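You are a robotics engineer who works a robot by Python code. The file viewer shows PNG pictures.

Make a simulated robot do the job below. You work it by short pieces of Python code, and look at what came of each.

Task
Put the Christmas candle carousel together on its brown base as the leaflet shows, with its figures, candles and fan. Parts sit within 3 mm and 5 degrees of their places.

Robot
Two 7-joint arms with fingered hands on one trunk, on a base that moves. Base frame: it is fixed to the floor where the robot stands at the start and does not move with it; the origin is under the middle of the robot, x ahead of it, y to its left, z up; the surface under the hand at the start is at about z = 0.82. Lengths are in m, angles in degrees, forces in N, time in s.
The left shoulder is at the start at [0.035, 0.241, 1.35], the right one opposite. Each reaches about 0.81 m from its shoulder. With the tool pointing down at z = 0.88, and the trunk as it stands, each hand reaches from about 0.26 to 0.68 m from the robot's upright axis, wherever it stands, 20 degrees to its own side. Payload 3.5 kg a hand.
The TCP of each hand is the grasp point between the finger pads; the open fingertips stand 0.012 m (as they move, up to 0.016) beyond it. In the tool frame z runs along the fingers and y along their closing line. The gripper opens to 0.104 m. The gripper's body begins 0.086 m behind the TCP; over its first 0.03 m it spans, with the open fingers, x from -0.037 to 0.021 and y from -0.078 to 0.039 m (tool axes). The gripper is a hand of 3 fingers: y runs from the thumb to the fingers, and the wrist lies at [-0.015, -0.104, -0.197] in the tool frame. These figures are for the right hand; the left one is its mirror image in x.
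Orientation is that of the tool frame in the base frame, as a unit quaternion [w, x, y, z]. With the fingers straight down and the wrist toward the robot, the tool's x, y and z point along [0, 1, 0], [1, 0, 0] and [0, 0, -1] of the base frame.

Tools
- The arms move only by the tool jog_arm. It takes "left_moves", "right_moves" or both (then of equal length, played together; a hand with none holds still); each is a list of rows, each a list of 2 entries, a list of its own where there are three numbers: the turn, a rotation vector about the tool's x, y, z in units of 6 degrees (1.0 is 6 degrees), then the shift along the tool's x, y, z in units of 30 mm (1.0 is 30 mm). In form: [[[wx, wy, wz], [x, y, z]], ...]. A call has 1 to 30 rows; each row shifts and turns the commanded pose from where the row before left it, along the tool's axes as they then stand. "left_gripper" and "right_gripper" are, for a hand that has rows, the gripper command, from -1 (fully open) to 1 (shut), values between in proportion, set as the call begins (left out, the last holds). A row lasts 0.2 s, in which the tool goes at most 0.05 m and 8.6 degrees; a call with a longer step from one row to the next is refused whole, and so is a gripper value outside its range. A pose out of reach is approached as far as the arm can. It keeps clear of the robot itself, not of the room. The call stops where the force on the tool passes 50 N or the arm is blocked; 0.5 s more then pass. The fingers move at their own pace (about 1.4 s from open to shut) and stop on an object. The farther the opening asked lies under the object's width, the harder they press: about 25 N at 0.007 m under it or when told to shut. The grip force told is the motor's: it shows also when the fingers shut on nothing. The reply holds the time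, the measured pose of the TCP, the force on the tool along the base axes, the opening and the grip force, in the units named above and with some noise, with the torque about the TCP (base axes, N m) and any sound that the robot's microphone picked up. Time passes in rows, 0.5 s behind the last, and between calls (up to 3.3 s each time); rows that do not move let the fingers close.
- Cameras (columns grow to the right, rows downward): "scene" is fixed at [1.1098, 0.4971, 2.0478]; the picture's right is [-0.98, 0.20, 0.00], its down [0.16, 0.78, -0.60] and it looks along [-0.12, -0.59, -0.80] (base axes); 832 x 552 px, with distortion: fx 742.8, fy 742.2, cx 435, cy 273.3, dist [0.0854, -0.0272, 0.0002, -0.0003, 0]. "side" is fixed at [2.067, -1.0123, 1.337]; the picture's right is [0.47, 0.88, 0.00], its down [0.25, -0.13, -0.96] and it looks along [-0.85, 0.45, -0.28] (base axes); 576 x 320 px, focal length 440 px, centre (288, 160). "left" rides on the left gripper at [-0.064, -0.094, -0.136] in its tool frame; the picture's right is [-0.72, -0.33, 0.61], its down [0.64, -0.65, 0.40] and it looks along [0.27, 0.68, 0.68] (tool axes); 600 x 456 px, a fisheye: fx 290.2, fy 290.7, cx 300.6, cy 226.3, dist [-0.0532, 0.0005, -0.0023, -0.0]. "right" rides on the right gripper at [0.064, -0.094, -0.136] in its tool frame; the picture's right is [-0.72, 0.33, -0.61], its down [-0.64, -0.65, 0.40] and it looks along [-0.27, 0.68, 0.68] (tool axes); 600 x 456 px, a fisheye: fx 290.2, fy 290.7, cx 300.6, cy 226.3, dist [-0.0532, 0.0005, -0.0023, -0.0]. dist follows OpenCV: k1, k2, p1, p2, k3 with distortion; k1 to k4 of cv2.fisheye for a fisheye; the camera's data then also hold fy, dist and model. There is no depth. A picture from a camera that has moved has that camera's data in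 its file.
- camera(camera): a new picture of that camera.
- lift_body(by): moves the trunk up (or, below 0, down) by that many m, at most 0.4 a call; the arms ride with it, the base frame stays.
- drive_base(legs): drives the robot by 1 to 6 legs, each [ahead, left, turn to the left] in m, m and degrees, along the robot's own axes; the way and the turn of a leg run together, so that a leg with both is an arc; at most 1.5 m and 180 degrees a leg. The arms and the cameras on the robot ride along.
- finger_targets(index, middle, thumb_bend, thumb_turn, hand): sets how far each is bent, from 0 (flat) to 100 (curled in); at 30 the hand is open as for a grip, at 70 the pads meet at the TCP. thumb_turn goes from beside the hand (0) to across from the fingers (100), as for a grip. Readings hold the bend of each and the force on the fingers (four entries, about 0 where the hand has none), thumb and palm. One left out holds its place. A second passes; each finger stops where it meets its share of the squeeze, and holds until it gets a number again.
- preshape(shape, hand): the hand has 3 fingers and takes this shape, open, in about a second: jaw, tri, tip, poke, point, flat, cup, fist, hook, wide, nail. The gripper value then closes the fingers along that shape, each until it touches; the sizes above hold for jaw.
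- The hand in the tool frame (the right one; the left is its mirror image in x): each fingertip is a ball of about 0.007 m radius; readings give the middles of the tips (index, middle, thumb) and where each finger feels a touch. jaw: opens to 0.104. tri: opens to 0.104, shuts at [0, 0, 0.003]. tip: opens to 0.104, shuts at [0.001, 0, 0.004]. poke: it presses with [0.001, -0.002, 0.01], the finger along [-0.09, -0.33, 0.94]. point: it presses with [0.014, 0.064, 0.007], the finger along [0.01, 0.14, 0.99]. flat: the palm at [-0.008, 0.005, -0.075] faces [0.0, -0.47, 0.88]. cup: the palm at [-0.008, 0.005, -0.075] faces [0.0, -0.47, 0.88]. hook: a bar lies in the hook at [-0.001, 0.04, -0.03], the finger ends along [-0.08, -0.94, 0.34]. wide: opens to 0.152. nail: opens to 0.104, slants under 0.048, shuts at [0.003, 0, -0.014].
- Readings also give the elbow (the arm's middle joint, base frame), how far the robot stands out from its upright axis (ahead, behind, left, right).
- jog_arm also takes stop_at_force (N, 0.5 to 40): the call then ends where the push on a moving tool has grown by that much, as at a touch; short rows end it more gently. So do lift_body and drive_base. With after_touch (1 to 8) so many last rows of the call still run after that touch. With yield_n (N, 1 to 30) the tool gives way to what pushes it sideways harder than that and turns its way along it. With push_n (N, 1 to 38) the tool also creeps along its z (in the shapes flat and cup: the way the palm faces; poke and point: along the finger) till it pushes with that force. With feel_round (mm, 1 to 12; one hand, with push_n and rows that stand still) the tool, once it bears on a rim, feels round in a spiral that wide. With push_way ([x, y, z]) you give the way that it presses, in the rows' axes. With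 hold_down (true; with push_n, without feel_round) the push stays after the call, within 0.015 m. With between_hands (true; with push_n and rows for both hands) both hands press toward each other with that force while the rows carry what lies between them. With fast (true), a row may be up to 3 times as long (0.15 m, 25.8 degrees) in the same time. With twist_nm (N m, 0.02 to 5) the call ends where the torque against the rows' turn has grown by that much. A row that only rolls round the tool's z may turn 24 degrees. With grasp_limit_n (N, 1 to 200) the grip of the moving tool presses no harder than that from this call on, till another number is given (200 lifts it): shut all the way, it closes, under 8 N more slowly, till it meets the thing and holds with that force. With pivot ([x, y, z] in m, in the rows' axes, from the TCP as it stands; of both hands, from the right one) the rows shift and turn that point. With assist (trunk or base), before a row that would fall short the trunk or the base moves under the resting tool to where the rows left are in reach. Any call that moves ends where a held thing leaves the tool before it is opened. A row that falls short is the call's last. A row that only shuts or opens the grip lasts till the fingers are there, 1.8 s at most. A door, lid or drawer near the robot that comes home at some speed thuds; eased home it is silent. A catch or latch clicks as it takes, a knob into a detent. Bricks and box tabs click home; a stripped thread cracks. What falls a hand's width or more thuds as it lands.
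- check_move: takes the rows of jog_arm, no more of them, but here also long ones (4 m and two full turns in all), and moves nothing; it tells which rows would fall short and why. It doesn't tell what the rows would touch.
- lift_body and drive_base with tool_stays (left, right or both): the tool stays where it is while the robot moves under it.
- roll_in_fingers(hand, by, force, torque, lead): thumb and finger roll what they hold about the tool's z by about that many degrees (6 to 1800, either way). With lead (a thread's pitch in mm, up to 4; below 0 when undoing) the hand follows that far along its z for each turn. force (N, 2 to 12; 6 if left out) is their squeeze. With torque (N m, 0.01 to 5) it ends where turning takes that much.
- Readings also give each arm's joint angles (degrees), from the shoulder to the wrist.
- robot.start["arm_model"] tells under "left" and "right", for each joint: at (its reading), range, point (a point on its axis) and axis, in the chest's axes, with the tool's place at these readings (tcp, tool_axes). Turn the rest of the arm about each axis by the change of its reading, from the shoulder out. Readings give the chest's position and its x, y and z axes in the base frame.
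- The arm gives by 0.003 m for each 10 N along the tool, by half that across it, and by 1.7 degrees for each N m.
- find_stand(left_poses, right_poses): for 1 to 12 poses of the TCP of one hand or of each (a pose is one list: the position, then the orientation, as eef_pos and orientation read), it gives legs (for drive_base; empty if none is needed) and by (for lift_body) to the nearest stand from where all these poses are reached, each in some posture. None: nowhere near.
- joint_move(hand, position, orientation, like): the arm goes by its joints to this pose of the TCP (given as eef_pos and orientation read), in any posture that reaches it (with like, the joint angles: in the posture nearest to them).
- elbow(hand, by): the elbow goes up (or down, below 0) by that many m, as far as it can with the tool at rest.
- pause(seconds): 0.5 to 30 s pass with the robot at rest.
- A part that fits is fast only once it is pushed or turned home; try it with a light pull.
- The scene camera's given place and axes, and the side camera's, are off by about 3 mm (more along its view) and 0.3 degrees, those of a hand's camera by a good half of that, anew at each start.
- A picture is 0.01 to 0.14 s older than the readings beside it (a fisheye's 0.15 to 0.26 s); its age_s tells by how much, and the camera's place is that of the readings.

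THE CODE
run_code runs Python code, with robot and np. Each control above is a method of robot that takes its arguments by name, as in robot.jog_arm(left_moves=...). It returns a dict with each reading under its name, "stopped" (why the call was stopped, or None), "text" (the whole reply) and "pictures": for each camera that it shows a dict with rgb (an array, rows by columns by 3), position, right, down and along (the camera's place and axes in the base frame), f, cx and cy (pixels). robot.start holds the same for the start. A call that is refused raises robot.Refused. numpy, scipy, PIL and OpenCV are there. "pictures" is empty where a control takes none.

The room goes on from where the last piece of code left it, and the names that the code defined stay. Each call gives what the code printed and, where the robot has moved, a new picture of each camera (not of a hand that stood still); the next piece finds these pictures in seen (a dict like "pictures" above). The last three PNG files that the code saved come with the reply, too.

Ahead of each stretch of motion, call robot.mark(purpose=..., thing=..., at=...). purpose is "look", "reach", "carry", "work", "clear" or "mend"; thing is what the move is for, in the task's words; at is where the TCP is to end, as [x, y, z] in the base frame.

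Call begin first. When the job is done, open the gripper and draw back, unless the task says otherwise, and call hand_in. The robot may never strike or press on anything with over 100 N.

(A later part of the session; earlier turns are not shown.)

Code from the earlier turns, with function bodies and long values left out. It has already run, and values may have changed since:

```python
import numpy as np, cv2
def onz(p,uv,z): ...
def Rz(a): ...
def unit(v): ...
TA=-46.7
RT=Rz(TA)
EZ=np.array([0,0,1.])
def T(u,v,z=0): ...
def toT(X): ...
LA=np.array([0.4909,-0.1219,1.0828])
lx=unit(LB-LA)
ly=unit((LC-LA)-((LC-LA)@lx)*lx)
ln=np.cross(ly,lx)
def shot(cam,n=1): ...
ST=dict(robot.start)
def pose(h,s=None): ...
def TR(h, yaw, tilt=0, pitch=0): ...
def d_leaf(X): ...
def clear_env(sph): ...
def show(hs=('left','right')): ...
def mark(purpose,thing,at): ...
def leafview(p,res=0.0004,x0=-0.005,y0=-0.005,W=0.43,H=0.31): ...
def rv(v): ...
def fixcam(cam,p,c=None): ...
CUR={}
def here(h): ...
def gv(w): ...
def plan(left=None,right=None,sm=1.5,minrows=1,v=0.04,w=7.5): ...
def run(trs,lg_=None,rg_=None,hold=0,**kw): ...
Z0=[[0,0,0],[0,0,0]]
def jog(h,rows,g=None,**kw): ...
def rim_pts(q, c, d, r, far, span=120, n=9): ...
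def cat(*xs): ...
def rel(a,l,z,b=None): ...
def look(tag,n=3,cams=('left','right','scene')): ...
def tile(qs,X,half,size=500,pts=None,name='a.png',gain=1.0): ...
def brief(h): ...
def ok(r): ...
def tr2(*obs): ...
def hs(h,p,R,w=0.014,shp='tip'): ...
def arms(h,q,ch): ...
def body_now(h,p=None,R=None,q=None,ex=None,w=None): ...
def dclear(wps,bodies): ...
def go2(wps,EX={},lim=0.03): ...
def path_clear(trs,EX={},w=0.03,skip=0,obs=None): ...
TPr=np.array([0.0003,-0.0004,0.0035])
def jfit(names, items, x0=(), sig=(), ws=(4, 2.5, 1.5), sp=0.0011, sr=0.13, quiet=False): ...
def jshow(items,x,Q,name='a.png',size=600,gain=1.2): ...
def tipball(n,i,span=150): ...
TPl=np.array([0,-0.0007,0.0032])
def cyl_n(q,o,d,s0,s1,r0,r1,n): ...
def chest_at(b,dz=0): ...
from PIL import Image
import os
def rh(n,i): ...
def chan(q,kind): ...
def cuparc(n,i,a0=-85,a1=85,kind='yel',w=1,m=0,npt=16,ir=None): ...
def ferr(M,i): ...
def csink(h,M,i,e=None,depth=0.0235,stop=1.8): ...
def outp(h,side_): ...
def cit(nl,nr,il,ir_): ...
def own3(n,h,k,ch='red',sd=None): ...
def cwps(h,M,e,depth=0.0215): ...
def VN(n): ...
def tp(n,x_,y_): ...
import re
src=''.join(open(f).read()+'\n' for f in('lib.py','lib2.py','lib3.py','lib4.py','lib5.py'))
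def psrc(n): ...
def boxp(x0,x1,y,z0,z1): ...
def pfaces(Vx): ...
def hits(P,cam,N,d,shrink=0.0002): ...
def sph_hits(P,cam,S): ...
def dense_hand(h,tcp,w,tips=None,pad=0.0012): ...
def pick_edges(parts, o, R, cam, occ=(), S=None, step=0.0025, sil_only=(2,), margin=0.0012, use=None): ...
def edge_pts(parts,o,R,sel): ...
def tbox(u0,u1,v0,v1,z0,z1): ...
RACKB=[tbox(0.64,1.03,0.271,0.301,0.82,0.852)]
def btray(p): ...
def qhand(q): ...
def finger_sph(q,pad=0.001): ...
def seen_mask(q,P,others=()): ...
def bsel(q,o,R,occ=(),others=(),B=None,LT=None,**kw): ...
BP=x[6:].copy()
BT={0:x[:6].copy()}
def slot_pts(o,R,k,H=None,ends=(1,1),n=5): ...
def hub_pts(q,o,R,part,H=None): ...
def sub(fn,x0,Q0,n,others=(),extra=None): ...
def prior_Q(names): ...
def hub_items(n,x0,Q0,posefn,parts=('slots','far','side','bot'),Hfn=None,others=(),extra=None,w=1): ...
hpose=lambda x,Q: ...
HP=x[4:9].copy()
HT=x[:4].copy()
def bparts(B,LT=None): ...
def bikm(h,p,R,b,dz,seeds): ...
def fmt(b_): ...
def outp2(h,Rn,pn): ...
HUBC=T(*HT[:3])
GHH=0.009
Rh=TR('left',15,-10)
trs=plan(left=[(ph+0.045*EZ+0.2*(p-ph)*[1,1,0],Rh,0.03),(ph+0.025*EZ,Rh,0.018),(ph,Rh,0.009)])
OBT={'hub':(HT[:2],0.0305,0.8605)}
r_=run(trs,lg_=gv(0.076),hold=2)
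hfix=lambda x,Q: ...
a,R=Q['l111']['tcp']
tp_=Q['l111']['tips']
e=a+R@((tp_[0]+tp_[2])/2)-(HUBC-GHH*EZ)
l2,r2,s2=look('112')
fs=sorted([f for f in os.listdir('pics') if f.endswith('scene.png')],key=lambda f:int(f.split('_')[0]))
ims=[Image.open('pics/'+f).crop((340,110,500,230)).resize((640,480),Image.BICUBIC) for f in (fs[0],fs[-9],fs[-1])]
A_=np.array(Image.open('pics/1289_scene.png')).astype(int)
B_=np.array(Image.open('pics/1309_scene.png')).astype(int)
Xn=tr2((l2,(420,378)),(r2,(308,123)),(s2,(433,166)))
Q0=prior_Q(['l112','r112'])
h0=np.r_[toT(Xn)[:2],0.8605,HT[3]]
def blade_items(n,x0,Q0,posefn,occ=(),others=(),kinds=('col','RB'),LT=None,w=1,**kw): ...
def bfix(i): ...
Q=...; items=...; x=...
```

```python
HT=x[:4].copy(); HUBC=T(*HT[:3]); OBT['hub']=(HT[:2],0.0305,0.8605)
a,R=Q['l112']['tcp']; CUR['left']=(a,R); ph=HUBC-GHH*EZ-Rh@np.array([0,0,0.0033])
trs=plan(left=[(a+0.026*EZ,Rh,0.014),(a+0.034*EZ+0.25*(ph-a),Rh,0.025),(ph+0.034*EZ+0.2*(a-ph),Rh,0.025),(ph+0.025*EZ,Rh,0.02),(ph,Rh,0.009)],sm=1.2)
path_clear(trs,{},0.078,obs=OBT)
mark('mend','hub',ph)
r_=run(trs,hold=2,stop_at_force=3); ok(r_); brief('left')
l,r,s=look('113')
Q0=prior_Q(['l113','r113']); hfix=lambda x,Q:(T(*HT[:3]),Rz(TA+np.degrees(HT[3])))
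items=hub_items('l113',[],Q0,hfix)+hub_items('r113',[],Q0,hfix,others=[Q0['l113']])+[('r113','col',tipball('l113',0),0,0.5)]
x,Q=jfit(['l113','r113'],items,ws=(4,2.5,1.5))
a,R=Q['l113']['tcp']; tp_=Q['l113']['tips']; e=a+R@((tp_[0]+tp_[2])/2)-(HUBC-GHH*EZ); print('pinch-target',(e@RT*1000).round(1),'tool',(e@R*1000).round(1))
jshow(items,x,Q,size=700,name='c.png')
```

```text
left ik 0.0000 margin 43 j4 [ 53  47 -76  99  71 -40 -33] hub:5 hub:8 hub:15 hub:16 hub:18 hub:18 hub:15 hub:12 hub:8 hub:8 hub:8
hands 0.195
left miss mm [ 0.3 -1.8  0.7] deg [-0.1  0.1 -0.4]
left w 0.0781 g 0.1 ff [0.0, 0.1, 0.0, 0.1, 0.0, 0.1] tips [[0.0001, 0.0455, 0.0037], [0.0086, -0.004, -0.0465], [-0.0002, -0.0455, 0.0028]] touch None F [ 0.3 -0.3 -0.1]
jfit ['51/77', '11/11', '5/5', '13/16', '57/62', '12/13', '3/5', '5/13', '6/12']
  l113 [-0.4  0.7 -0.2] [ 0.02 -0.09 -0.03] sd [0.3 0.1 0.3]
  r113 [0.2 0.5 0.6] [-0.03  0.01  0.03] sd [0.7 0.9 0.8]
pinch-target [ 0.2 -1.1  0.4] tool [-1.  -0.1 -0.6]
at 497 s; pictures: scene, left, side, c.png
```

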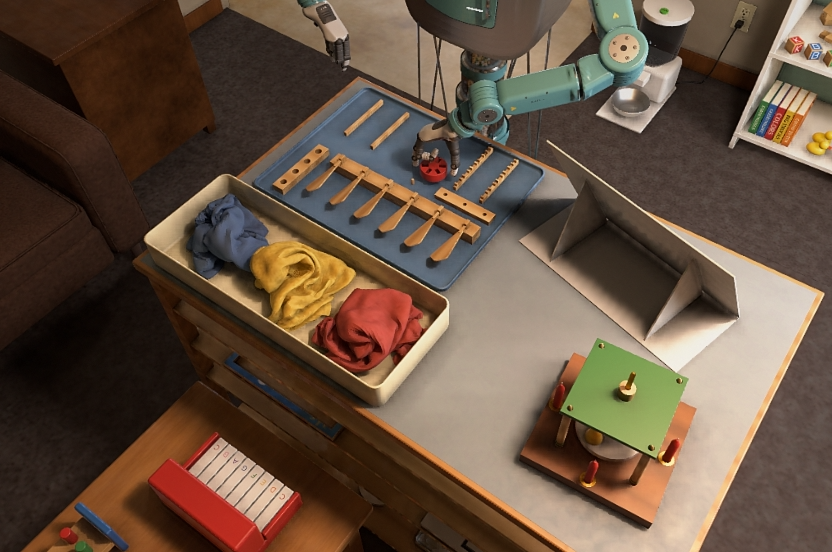

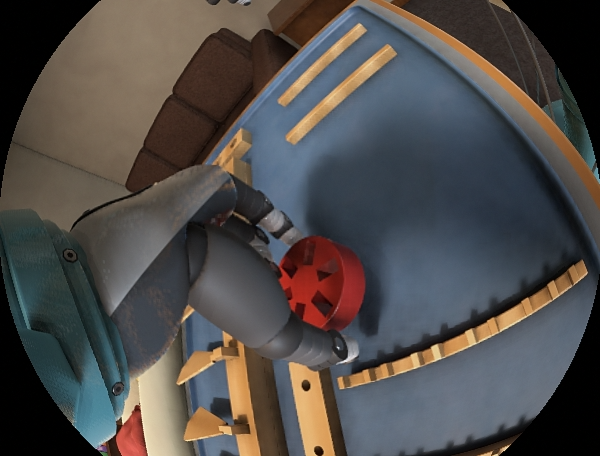

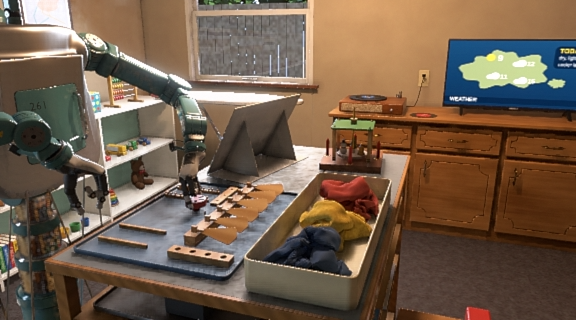

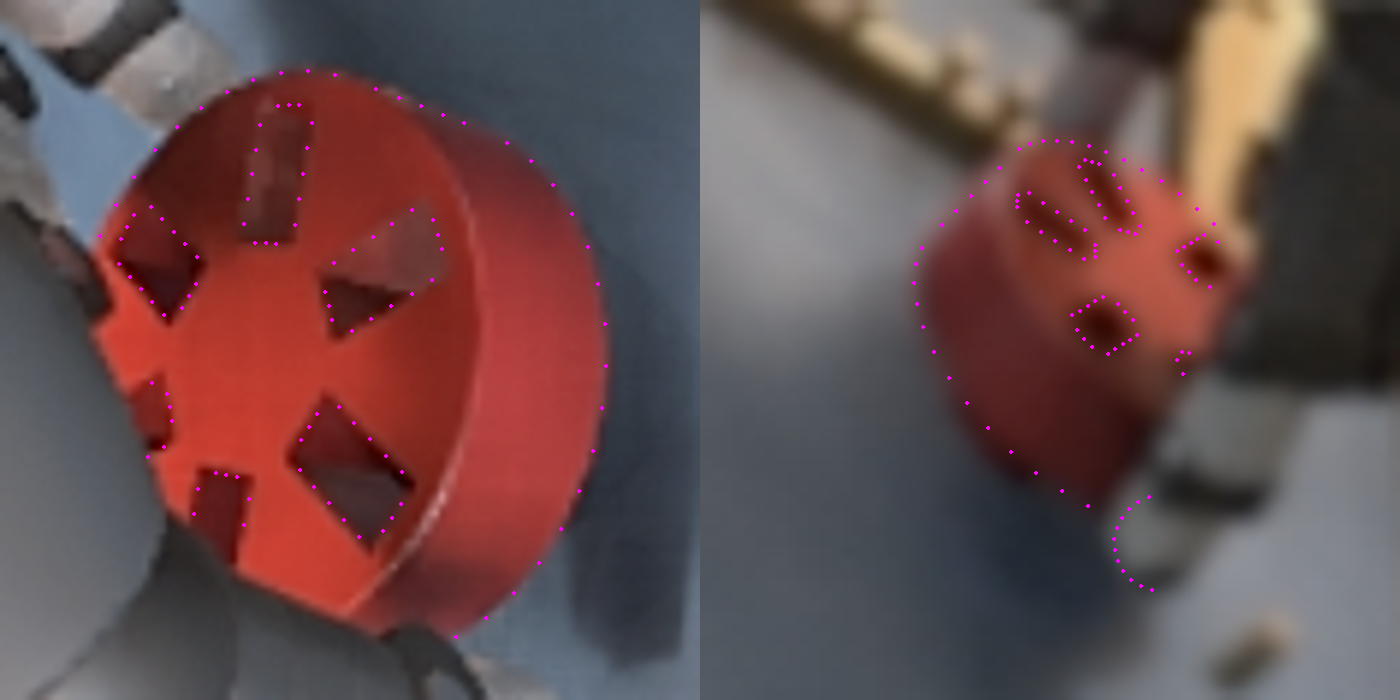

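```python
r_=jog('left',[Z0],1.0,grasp_limit_n=12); brief('left')
assert 0.05<ST['left_gripper_width']<0.066
p,R=here('left'); pcl=rel(0.36,0.19,0.96)
mark('carry','hub',pcl)
trs=plan(left=[(p+0.015*EZ,R,0.007),(p+0.05*EZ,R,0.018),(pcl,R,0.03)],sm=1.0)
r_=run(trs,hold=1); ok(r_); brief('left'); show()
l,r,s=look('114'); sd_=fixcam('side',shot('side',3))
tile([l,r,s,sd_],pose('left')[0]-0.015*EZ,0.05,500,name='a.png',gain=1.3)
```

```text
left w 0.0554 g 11.9 ff [11.2, 0.0, 0.0, 0.1, 11.2, 0.0] tips [[-0.0007, 0.0352, 0.0038], [0.009, -0.005, -0.0517], [-0.0005, -0.0349, 0.0034]] touch [[-0.0008, 0.0311, 0.0042], None, [-0.0005, -0.0301, 0.003]] F [ 0.1  0.1 -0. ]
left miss mm [ 0.4 -0.7 -0.5] deg [0.  0.1 0.1]
left w 0.0549 g 11.7 ff [11.5, 0.0, 0.0, 0.0, 11.4, 0.1] tips [[0.0008, 0.0355, 0.0043], [0.0088, -0.0029, -0.0583], [-0.0005, -0.0349, 0.0034]] touch [[0.0012, 0.0304, 0.0043], None, [-0.0001, -0.0302, 0.0026]] F [-1.  -0.4  0.1]
t 501.3 stop None base [ 0.979 -0.266 89.9  ] chest z 1.2726
left [0.7903 0.0937 0.9595] y [ 0.967  0.254 -0.004] z [-0.048  0.166 -0.985] w 0.0549 g 11.7 F [-1.  -0.4  0.1] q [ 55  68 -71 130  70 -47 -19]
right [1.15   0.1088 0.9511] y [-0.942  0.336 -0.001] z [ 0.002  0.003 -1.   ] w 0.0291 g 0.0 F [-0.4  0.4  0.1] q [ 77  63 -95 122  80 -41 -14]
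tile l114 (np.int64(254), np.int64(213)) 3.378
tile r114 (np.int64(271), np.int64(15)) 8.065
tile s114 (np.int64(447), np.int64(98)) 11.364
tile None (np.int64(157), np.int64(149)) 15.625
at 501 s; pictures: scene, left, side, a.png
```

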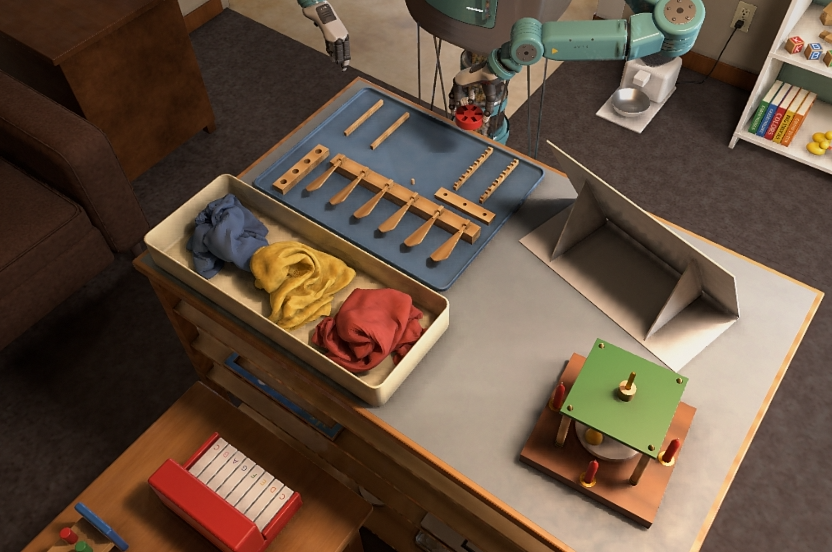

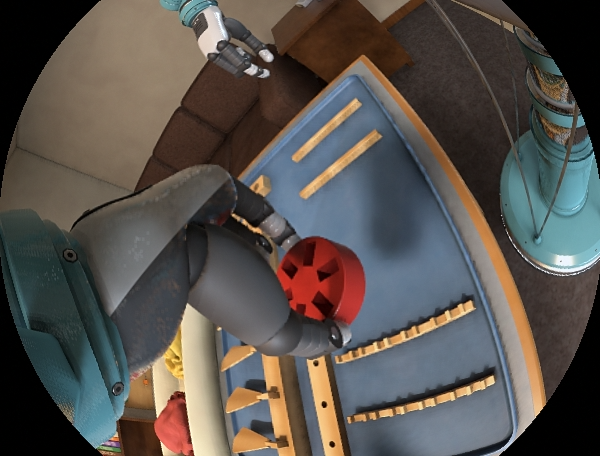

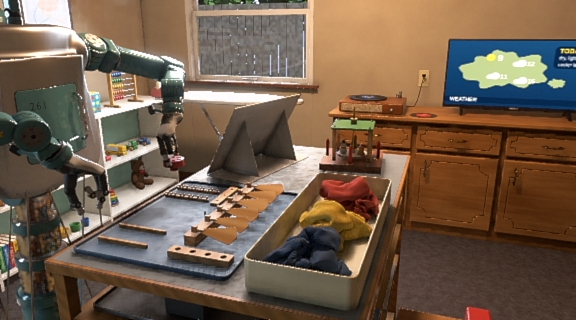

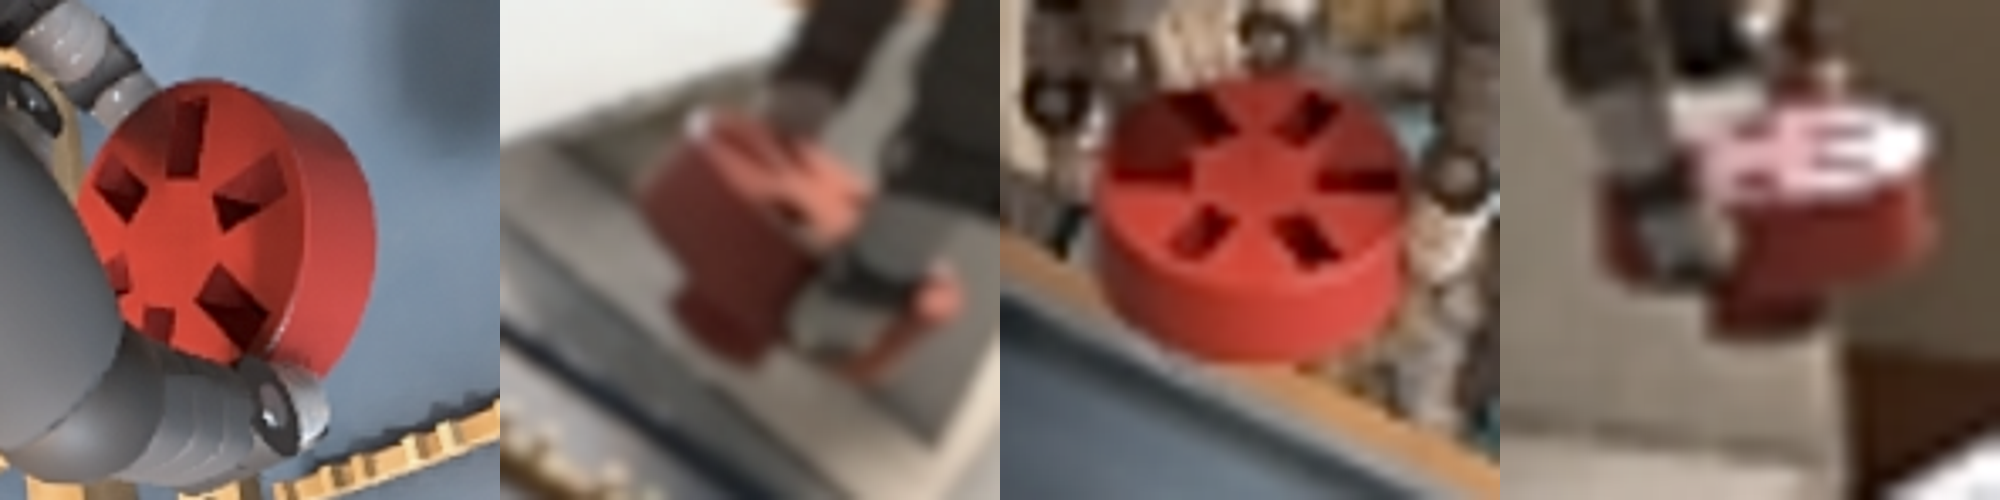

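```python
a,R=Q['l113']['tcp']; HH=(R.T@(HUBC-a),R.T@Rz(TA+np.degrees(HT[3])))
BOSS=np.array([0.011,0.036])
def inhand(n,P0,k=0):
    def f(x,Q):
        a,R=Q[n]['tcp']; return a+R@(P0[0]+x[k:k+3]),R@P0[1]@rv(x[k+3:k+6])
    return f
def upd_inhand(P0,x): return (P0[0]+x[:3],P0[1]@rv(x[3:6]))
def boss_pts(q,o,R,Bo=None,s0=0.028):
    Bo=BOSS if Bo is None else Bo; d=R[:,2]
    return cat(cyl_n(q,o,d,-Bo[1]+0.002,-s0,Bo[0],Bo[0],4),rim_pts(q,o-Bo[1]*d,d,Bo[0],False,140,9))
Q0=prior_Q(['l114','r114']); pf=inhand('l114',HH); x0=np.r_[np.zeros(6),HP,BOSS]
items=hub_items('l114',x0,Q0,pf,('slots','far','side','bot','near'),Hfn=lambda x:x[6:11])+hub_items('r114',x0,Q0,pf,('far','side','bot'),Hfn=lambda x:x[6:11],others=[Q0['l114']])+hub_items(s,x0,Q0,pf,('slots','bot'),Hfn=lambda x:x[6:11],w=0.5)
items[0]=('l114','col',)+items[0][2:]
items+=[('r114','RG',lambda x,q,Q:boss_pts(q,*pf(x,Q),x[11:13]),0)]
x,Q=jfit(['l114','r114'],items,x0,np.r_[[.0015]*3,[.03]*3,.0003,.001,.0005,.0005,.0003,.002,.002],ws=(4,2.5,1.5))
print(np.degrees(x[3:6]),x[6:]); o_,R_=pf(x,Q); print('lean',np.degrees(R_[:,2]@RT)[:2])
jshow(items,x,Q,size=650,name='c.png')
```

```text
jfit ['68/70', '11/11', '4/5', '14/14', '10/12', '18/19', '3/10', '12/18', '88/96', '16/18', '15/17']
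  l114 [ 0.7  1.4 -0.4] [ 0.   -0.04  0.  ] sd [0.6 0.7 0.7]
  r114 [ 0.3 -1.6  1.2] [-0.12  0.   -0.14] sd [0.8 1.  0.8]
  x [-0.     -0.0005 -0.0002  0.0005 -0.0085  0.0073  0.0302  0.0205  0.0117  0.0272  0.0042  0.0104  0.0366] sd [0.0003 0.0004 0.0005 0.0052 0.0049 0.0037 0.0001 0.0003 0.0001 0.0002 0.0001 0.0004 0.0005]
[ 0.0264 -0.4864  0.4202] [0.0302 0.0205 0.0117 0.0272 0.0042 0.0104 0.0366]
lean [-0.3202 -0.3191]
at 501 s; pictures: c.png
```

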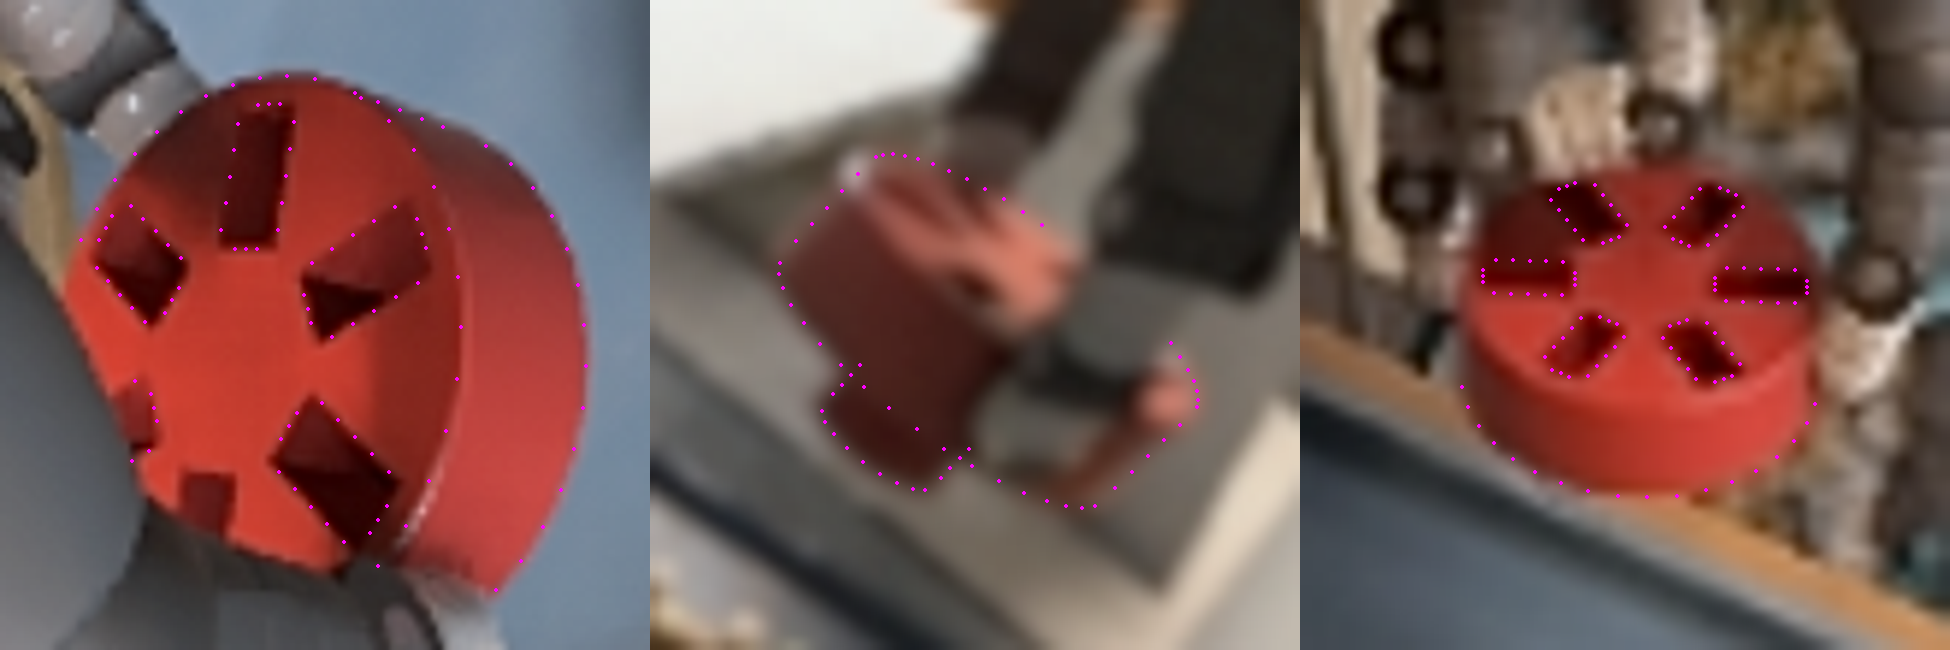

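```python
HH=upd_inhand(HH,x[:6]); HP=x[6:11].copy(); BOSS=x[11:13].copy()
EXH={'left':[(HH[0]-0.01*HH[1][:,2],0.033),(HH[0]-0.028*HH[1][:,2],0.012)]}
GP=np.array([0.0045,0,-0.0045])
def bgrip(h,i,tilt=0):
    o,Rb=btray(BT[i]); R=TR(h,180 if h=='right' else 0,tilt); return o+Rb@GP-R@(TPr if h=='right' else TPl),R
B={h:body_now(h,ex=EXH.get(h)) for h in('left','right')}
for w_ in ([(0.60,-0.275,106)],[(0.8,-0.35,104),(0.60,-0.275,106)],[(0.78,-0.33,108),(0.61,-0.275,110)],[(0.62,-0.275,115)],[(0.8,-0.31,112),(0.62,-0.275,112)]):
    pg,Rg=bgrip('right',5); bq=w_[-1]; b_=bikm('right',pg,Rg,bq,-0.08,[ST['right_joint angles']]); 
    S_=np.vstack([hs('right',pg,Rg,0.02),arms('right',b_[0],chest_at(bq,-0.08))]); c=clear_env([(x_[:3],x_[3]) for x_ in S_])
    print(w_,dclear(w_,B),b_[0].round(),fmt(b_),{k:round(v,3) for k,v in c.items()})
```

```text
[(0.6, -0.275, 106)] {'base': 0.007, 'lleaf': 0.011, 'rleaf': 0.038} [ 65.  41. -79.  67. 107. -51. -64.] 56/5 {'leaf': np.float64(0.008), 'table': np.float64(0.036), 'bin': np.float64(0.137)}
[(0.8, -0.35, 104), (0.6, -0.275, 106)] {'base': 0.016, 'lleaf': 0.078, 'rleaf': 0.053} [ 65.  41. -79.  67. 107. -51. -64.] 56/5 {'leaf': np.float64(0.008), 'table': np.float64(0.036), 'bin': np.float64(0.137)}
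[(0.78, -0.33, 108), (0.61, -0.275, 110)] {'base': 0.016, 'lleaf': 0.074, 'rleaf': 0.047} [ 64.  47. -80.  73. 107. -48. -61.] 56/5 {'leaf': np.float64(0.008), 'table': np.float64(0.036), 'bin': np.float64(0.137)}
[(0.62, -0.275, 115)] {'base': 0.0, 'lleaf': 0.02, 'rleaf': 0.022} [ 63.  54. -81.  79. 108. -44. -58.] 56/5 {'leaf': np.float64(0.008), 'table': np.float64(0.036), 'bin': np.float64(0.137)}
[(0.8, -0.31, 112), (0.62, -0.275, 112)] {'base': 0.016, 'lleaf': 0.073, 'rleaf': 0.042} [ 64.  49. -81.  75. 107. -46. -59.] 57/5 {'leaf': np.float64(0.008), 'table': np.float64(0.036), 'bin': np.float64(0.137)}
at 501 s; pictures: none, as the robot has not moved
```

```python
psrc('d_leaf')
d_=np.array([d_leaf(x_[:3])-x_[3] for x_ in S_]); k=np.argsort(d_)[:4]; print([(toT(S_[i,:3]).round(3),S_[i,3].round(3),d_[i].round(3)) for i in k])
for uv,z_ in(((520,241),0.82),((547,141),1.083),((552,260),0.82),((576,197),0.92),((573,200),0.82)): print(uv,toT(np.array(onz(s,np.array(uv,float),z_)).ravel()).round(3))
```

```text
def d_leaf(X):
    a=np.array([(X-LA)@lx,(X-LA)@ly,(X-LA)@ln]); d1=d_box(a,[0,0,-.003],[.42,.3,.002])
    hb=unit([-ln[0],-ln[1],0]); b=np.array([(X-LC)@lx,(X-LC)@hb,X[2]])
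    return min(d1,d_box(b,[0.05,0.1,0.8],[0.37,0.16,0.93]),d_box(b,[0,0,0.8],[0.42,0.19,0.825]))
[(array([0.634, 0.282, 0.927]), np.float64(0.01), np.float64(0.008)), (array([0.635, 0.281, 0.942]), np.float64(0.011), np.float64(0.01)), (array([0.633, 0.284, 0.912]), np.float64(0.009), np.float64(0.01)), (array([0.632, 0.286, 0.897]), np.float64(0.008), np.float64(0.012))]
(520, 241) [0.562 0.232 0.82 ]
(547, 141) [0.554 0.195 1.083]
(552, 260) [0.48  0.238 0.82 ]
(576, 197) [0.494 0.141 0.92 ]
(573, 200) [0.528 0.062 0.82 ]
at 501 s; pictures: none, as the robot has not moved
```

```python
print([l_ for l_ in src.split('\n') if re.search(r'\bLC\s*=',l_)])
LC=LA+0.3*ly; print(toT(LA),toT(LC)); hb=unit([-ln[0],-ln[1],0]); X=T(0.562,0.232,0.82); print((X-LC)@lx,(X-LC)@hb)
for w_ in ([(0.60,-0.275,106)],[(0.8,-0.35,104),(0.60,-0.275,106)],[(0.8,-0.33,108),(0.61,-0.275,108)],[(0.8,-0.31,112),(0.62,-0.275,112)]):
    pg,Rg=bgrip('right',5); bq=w_[-1]; b_=bikm('right',pg,Rg,bq,-0.08,[ST['right_joint angles']]); 
    S_=np.vstack([hs('right',pg,Rg,0.02),arms('right',b_[0],chest_at(bq,-0.08))]); c=clear_env([(x_[:3],x_[3]) for x_ in S_])
    print(w_,dclear(w_,B),b_[0].round(),fmt(b_),{k:round(v,3) for k,v in c.items()})
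```

```text
[]
[0.1492 0.2966 1.0828] [0.1143 0.1535 0.8215]
0.4151358526632415 0.18591732651716839
[(0.6, -0.275, 106)] {'base': 0.007, 'lleaf': 0.011, 'rleaf': 0.066} [ 65.  41. -79.  67. 107. -51. -64.] 56/5 {'leaf': np.float64(0.094), 'table': np.float64(0.036), 'bin': np.float64(0.137)}
[(0.8, -0.35, 104), (0.6, -0.275, 106)] {'base': 0.016, 'lleaf': 0.092, 'rleaf': 0.066} [ 65.  41. -79.  67. 107. -51. -64.] 56/5 {'leaf': np.float64(0.094), 'table': np.float64(0.036), 'bin': np.float64(0.137)}
[(0.8, -0.33, 108), (0.61, -0.275, 108)] {'base': 0.016, 'lleaf': 0.082, 'rleaf': 0.061} [ 65.  43. -80.  70. 107. -50. -62.] 57/5 {'leaf': np.float64(0.094), 'table': np.float64(0.036), 'bin': np.float64(0.137)}
[(0.8, -0.31, 112), (0.62, -0.275, 112)] {'base': 0.016, 'lleaf': 0.074, 'rleaf': 0.042} [ 64.  49. -81.  75. 107. -46. -59.] 57/5 {'leaf': np.float64(0.094), 'table': np.float64(0.036), 'bin': np.float64(0.137)}
at 501 s; pictures: none, as the robot has not moved
```

```python
pg,Rg=bgrip('right',5)
mark('reach','blade',pg)
go2([(0.8,-0.345,104),(0.60,-0.275,106)],EXH); show(); brief('left')
l,r,s=look('115')
p,R=here('right')
trs=plan(right=[(pg+0.05*EZ+0.25*(p-pg)*[1,1,0],Rg,0.035),(pg+0.025*EZ,Rg,0.02),(pg,Rg,0.008)],sm=1.2)
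path_clear(trs,EXH,0.02,obs={k:v for k,v in OBT.items() if k not in('hub',)})
Q0=prior_Q(['l115','r115'])
items=sum([blade_items('r115',[],Q0,bfix(i),RACKB) for i in(3,4,5)],[])+blade_items(s,[],Q0,bfix(5),RACKB)
jshow(items,[],Q0,size=700,name='c.png')
```

```text
{'base': 0.016, 'lleaf': 0.089, 'rleaf': 0.066}
base [  0.601  -0.279 106.2  ]
t 504.7 stop None base [  0.601  -0.279 106.2  ] chest z 1.2733
left [0.3181 0.0174 0.9602] y [ 0.86   0.51  -0.006] z [-0.092  0.145 -0.985] w 0.056 g 11.7 F [ 0.2  0.4 -1. ] q [ 55  68 -71 130  70 -48 -19]
right [0.6593 0.1301 0.9522] y [-0.998  0.064 -0.001] z [ 0.002  0.004 -1.   ] w 0.0291 g 0.1 F [ 0.  -1.  -0.1] q [ 77  63 -95 122  80 -41 -14]
left w 0.056 g 11.7 ff [11.3, 0.0, 0.0, 0.0, 11.2, 0.0] tips [[0.0004, 0.0352, 0.0036], [0.0088, -0.0029, -0.0583], [0.0013, -0.0348, 0.0024]] touch [[-0.0002, 0.0312, 0.0037], None, [-0.0009, -0.0308, 0.0032]] F [ 0.2  0.4 -1. ]
right ik 0.0000 margin 22 j4 [ 68  40 -85  65 112 -50 -66] leaf:65 leaf:63 leaf:67 leaf:76 tab5:60 tab5:40 tab5:26 tab5:15 tab5:9 tab5:4 tab5:2 tab5:2
hands 0.261
at 505 s; pictures: scene, right, left, side, c.png
```

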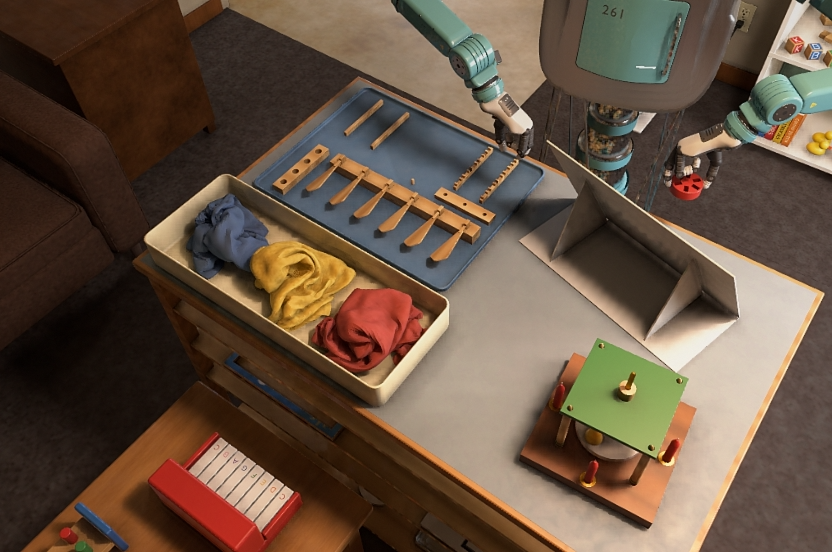

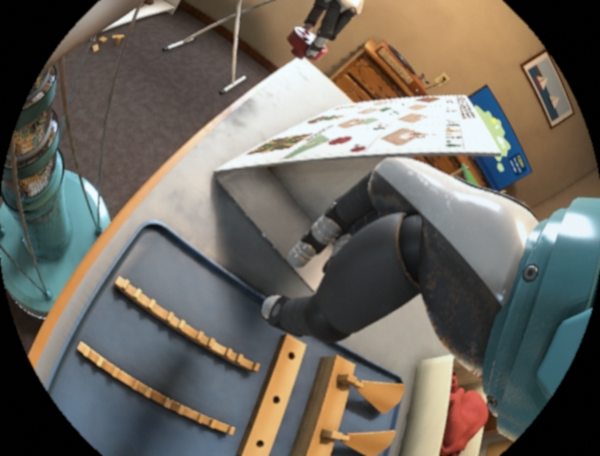

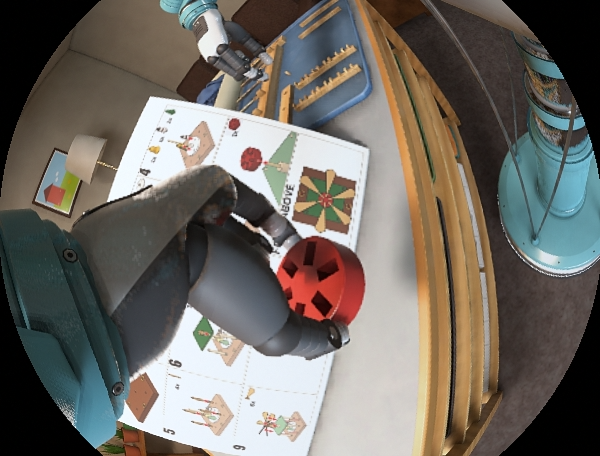

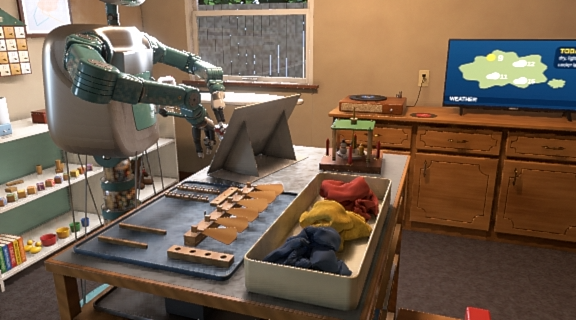

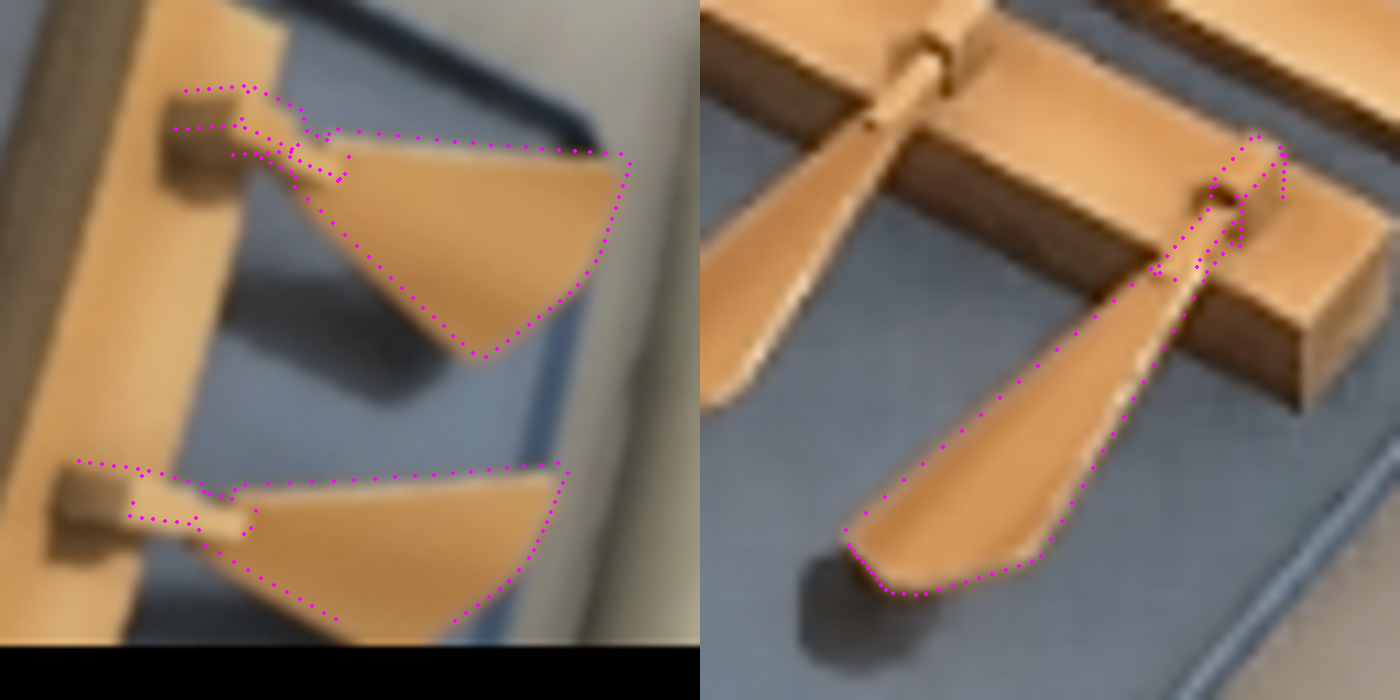

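```python
im=leafview(l,0.00025); im=im if isinstance(im,Image.Image) else Image.fromarray(np.array(im).astype(np.uint8)); im.save('a.png')
x,Q=jfit(['r115'],items,ws=(3,2,1.5))
CUR['right']=Q['r115']['tcp']; p,R=here('right')
trs=plan(right=[(pg+0.05*EZ+0.25*(p-pg)*[1,1,0],Rg,0.035),(pg+0.025*EZ,Rg,0.02),(pg,Rg,0.008)],sm=1.2)
n0=len(trs['right'])-5
r_=run(trs,rg_=gv(0.019),hold=2); ok(r_); brief('right'); show(('right',))
l,r,s=look('116')
Q0=prior_Q(['r116'])
items=sum([blade_items('r116',[],Q0,bfix(i),RACKB) for i in(4,5)],[])
x,Q=jfit(['r116'],items,ws=(3,2,1.5))
def gerr(h,n,Q,i):
    a,R=Q[n]['tcp']; tp_=Q[n]['tips']; o,Rb=btray(BT[i]); c=Rb.T@(a+R@((tp_[0]+tp_[2])/2)-o); print(h,'pinch in blade mm',(c*1000).round(1),'axis',(Rb.T@R[:,1]).round(3)); return Rb@(c-GP)
e=gerr('right','r116',Q,5)
jshow(items+[(s,'col',tipball('r116',i),0) for i in(0,2)],x,Q,size=800,name='c.png')
```

```text
jfit ['26/27', '44/47', '38/48', '55/57', '32/47', '55/56']
  r115 [-1.2  0.9  0.2] [-0.08 -0.09 -0.15] sd [0.3 0.5 0.5]
right miss mm [ 2.  -0.9 -0.7] deg [-0.1 -0.2 -0.1]
right w 0.0188 g 0.1 ff [0.0, 0.0, 0.0, 0.0, 0.0, 0.1] tips [[0.0, 0.0163, 0.0037], [-0.0088, -0.004, -0.0475], [0.0004, -0.0167, 0.0031]] touch None F [ 0.   0.1 -0.1]
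t 507.3 stop None base [  0.601  -0.279 106.2  ] chest z 1.2742
right [0.666  0.2919 0.8662] y [-1.     0.002 -0.004] z [ 0.004 -0.001 -1.   ] w 0.0188 g 0.1 F [ 0.2 -0.6 -0.1] q [ 68  41 -86  65 112 -49 -66]
jfit ['22/32', '51/57', '18/26', '32/36']
  r116 [-1.2  0.9 -0.7] [-0.07 -0.07  0.04] sd [0.1 0.1 0.2]
right pinch in blade mm [ 4.9 -0.4 -5.4] axis [0.004 1.    0.007]
at 507 s; pictures: scene, right, side, a.png, c.png
```

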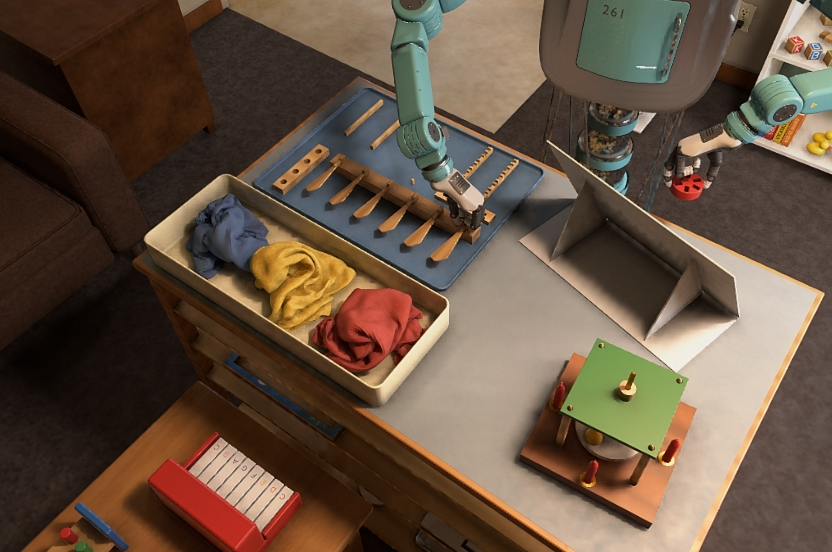

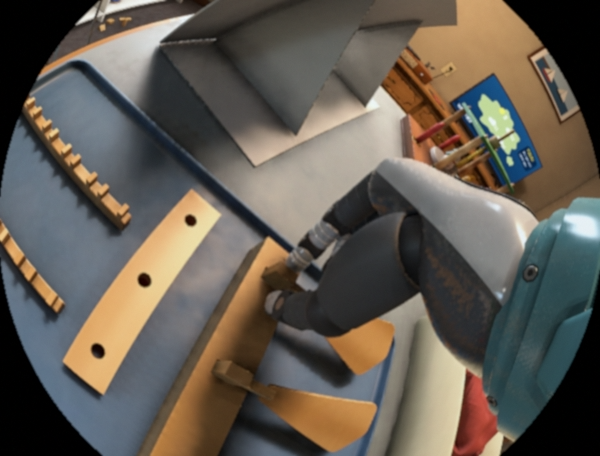

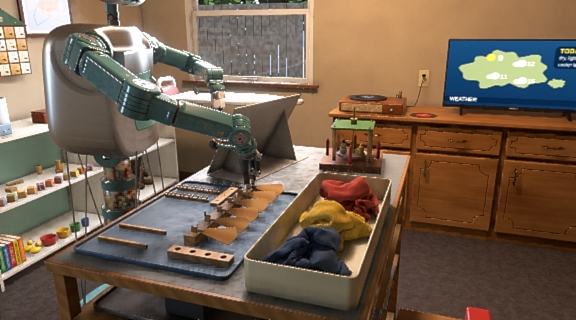

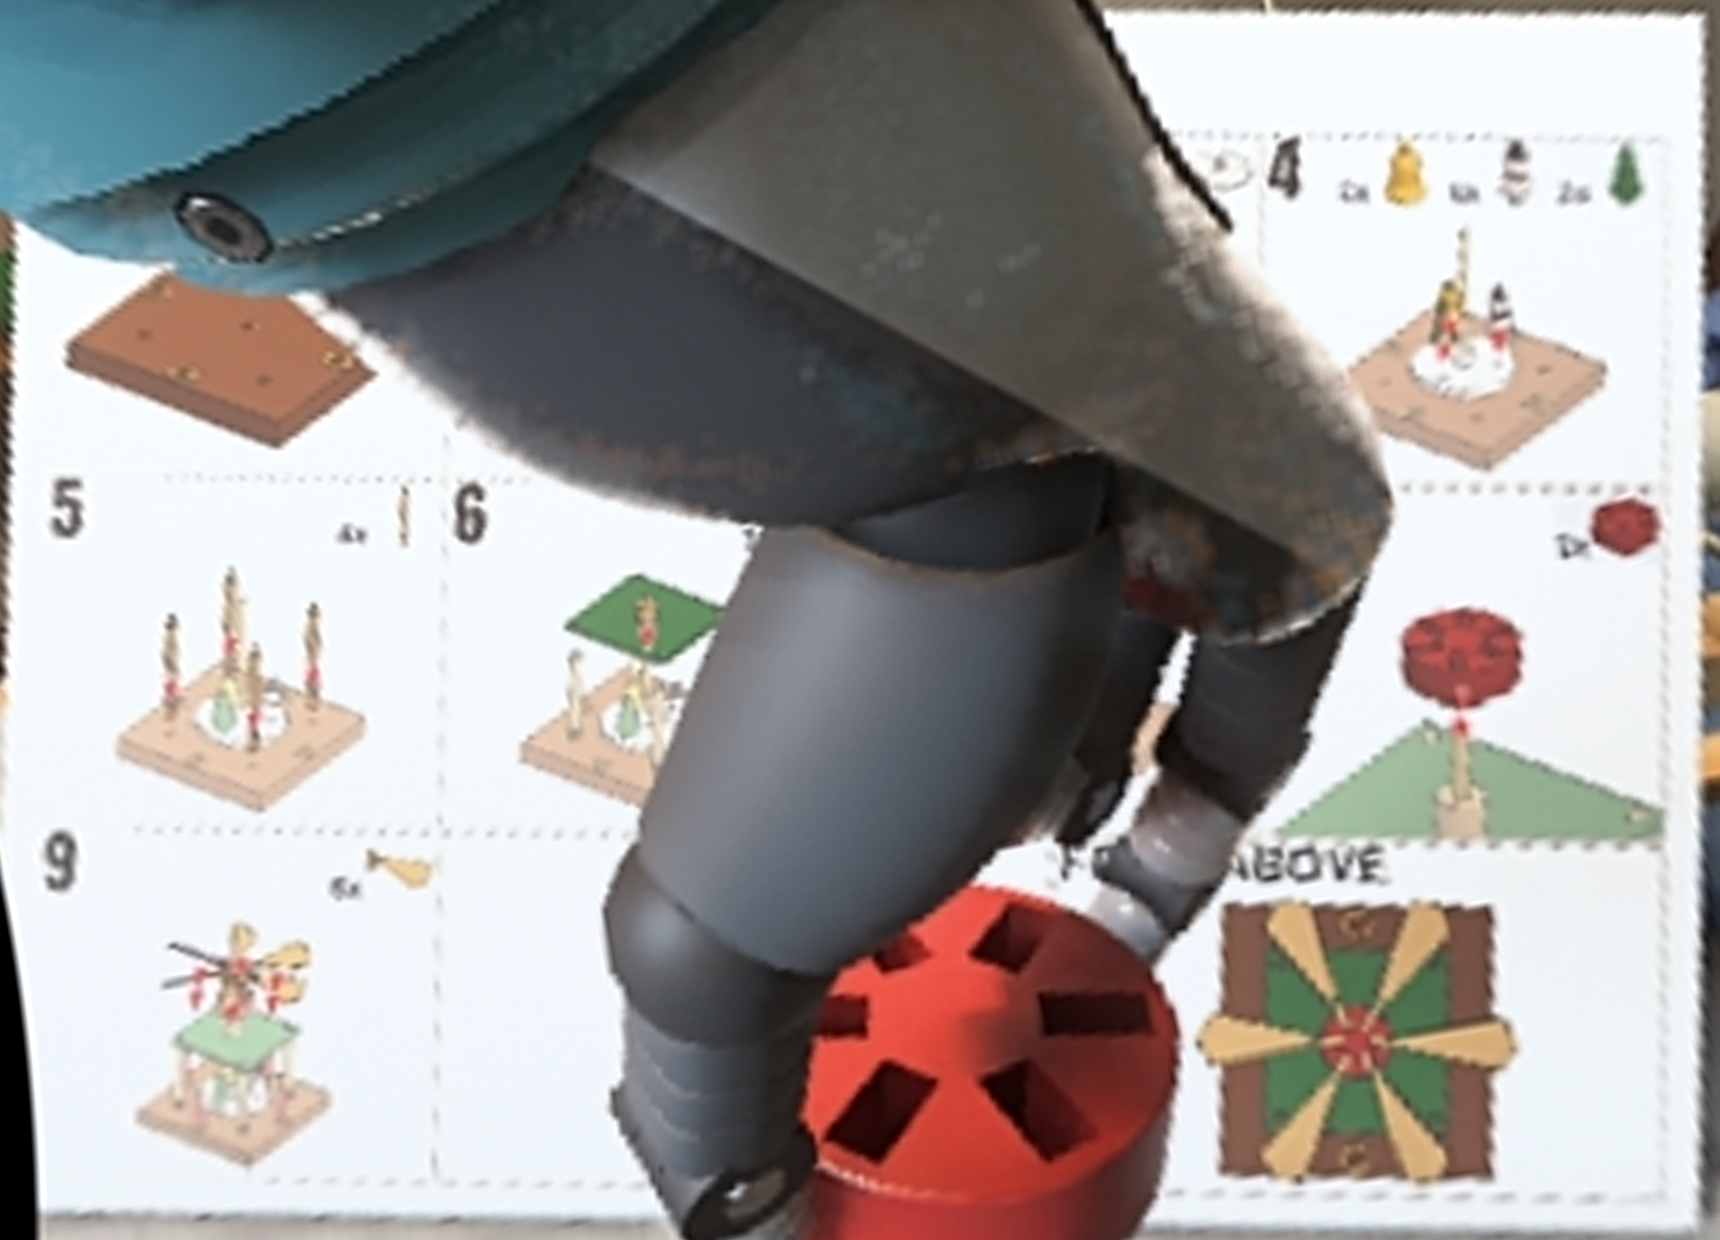

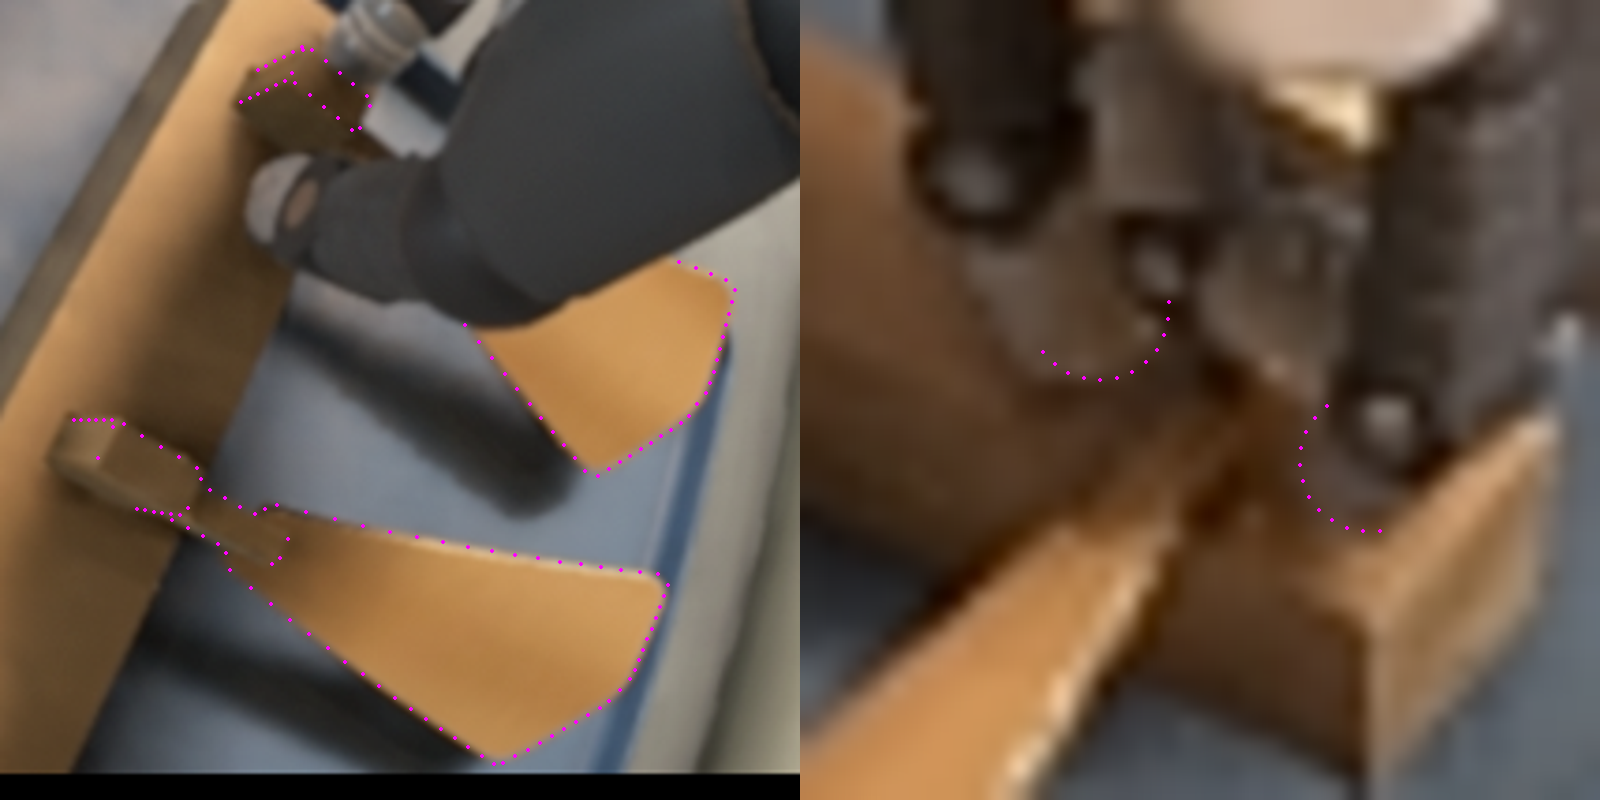

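```python
a,R=Q['r116']['tcp']; o,Rb=btray(BT[5]); BH={'right':(R.T@(o-a),R.T@Rb)}
r_=jog('right',[Z0],1.0,grasp_limit_n=12); brief('right')
assert ST['right_touch'] and ST['right_touch'][0] and ST['right_touch'][2] and ST['right_touch'][0][1]-ST['right_touch'][2][1]>0.005
p,R=here('right')
mark('carry','blade',rel(0.38,-0.17,0.97))
r_=run(plan(right=[(p+0.02*EZ,R,0.005),(p+0.05*EZ,R,0.014)],sm=0.7),hold=2,stop_at_force=5); brief('right')
l,r,s=look('117'); sd_=fixcam('side',shot('side',3))
tile([r,s,sd_],pose('right')[0]-0.015*EZ,0.035,600,name='a.png',gain=1.5)
```

```text
right w 0.0024 g 12.5 ff [11.5, 0.0, 0.0, 0.0, 10.2, 0.0] tips [[0.0013, 0.0065, 0.0052], [-0.0087, -0.0038, -0.0528], [0.0001, -0.0105, 0.0032]] touch [[0.001, 0.0025, 0.0053], None, [0.0008, -0.0056, 0.0027]] F [-0.9  0.3  0.1]
right miss mm [-0.5 -0.8 -1. ] deg [-0.  0.  0.]
right w 0.0033 g 12.2 ff [11.6, 0.1, 0.0, 0.1, 11.5, 0.0] tips [[0.0029, 0.007, 0.0041], [-0.008, -0.0032, -0.0592], [0.0013, -0.0097, 0.0031]] touch [[0.0027, 0.0032, 0.0039], None, [0.0022, -0.0042, 0.0027]] F [-0.4 -0.2  0.1]
tile r117 (np.int64(224), np.int64(234)) 5.769
tile s117 (np.int64(450), np.int64(196)) 18.75
tile None (np.int64(239), np.int64(162)) 27.273
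at 512 s; pictures: scene, right, side, a.png
```

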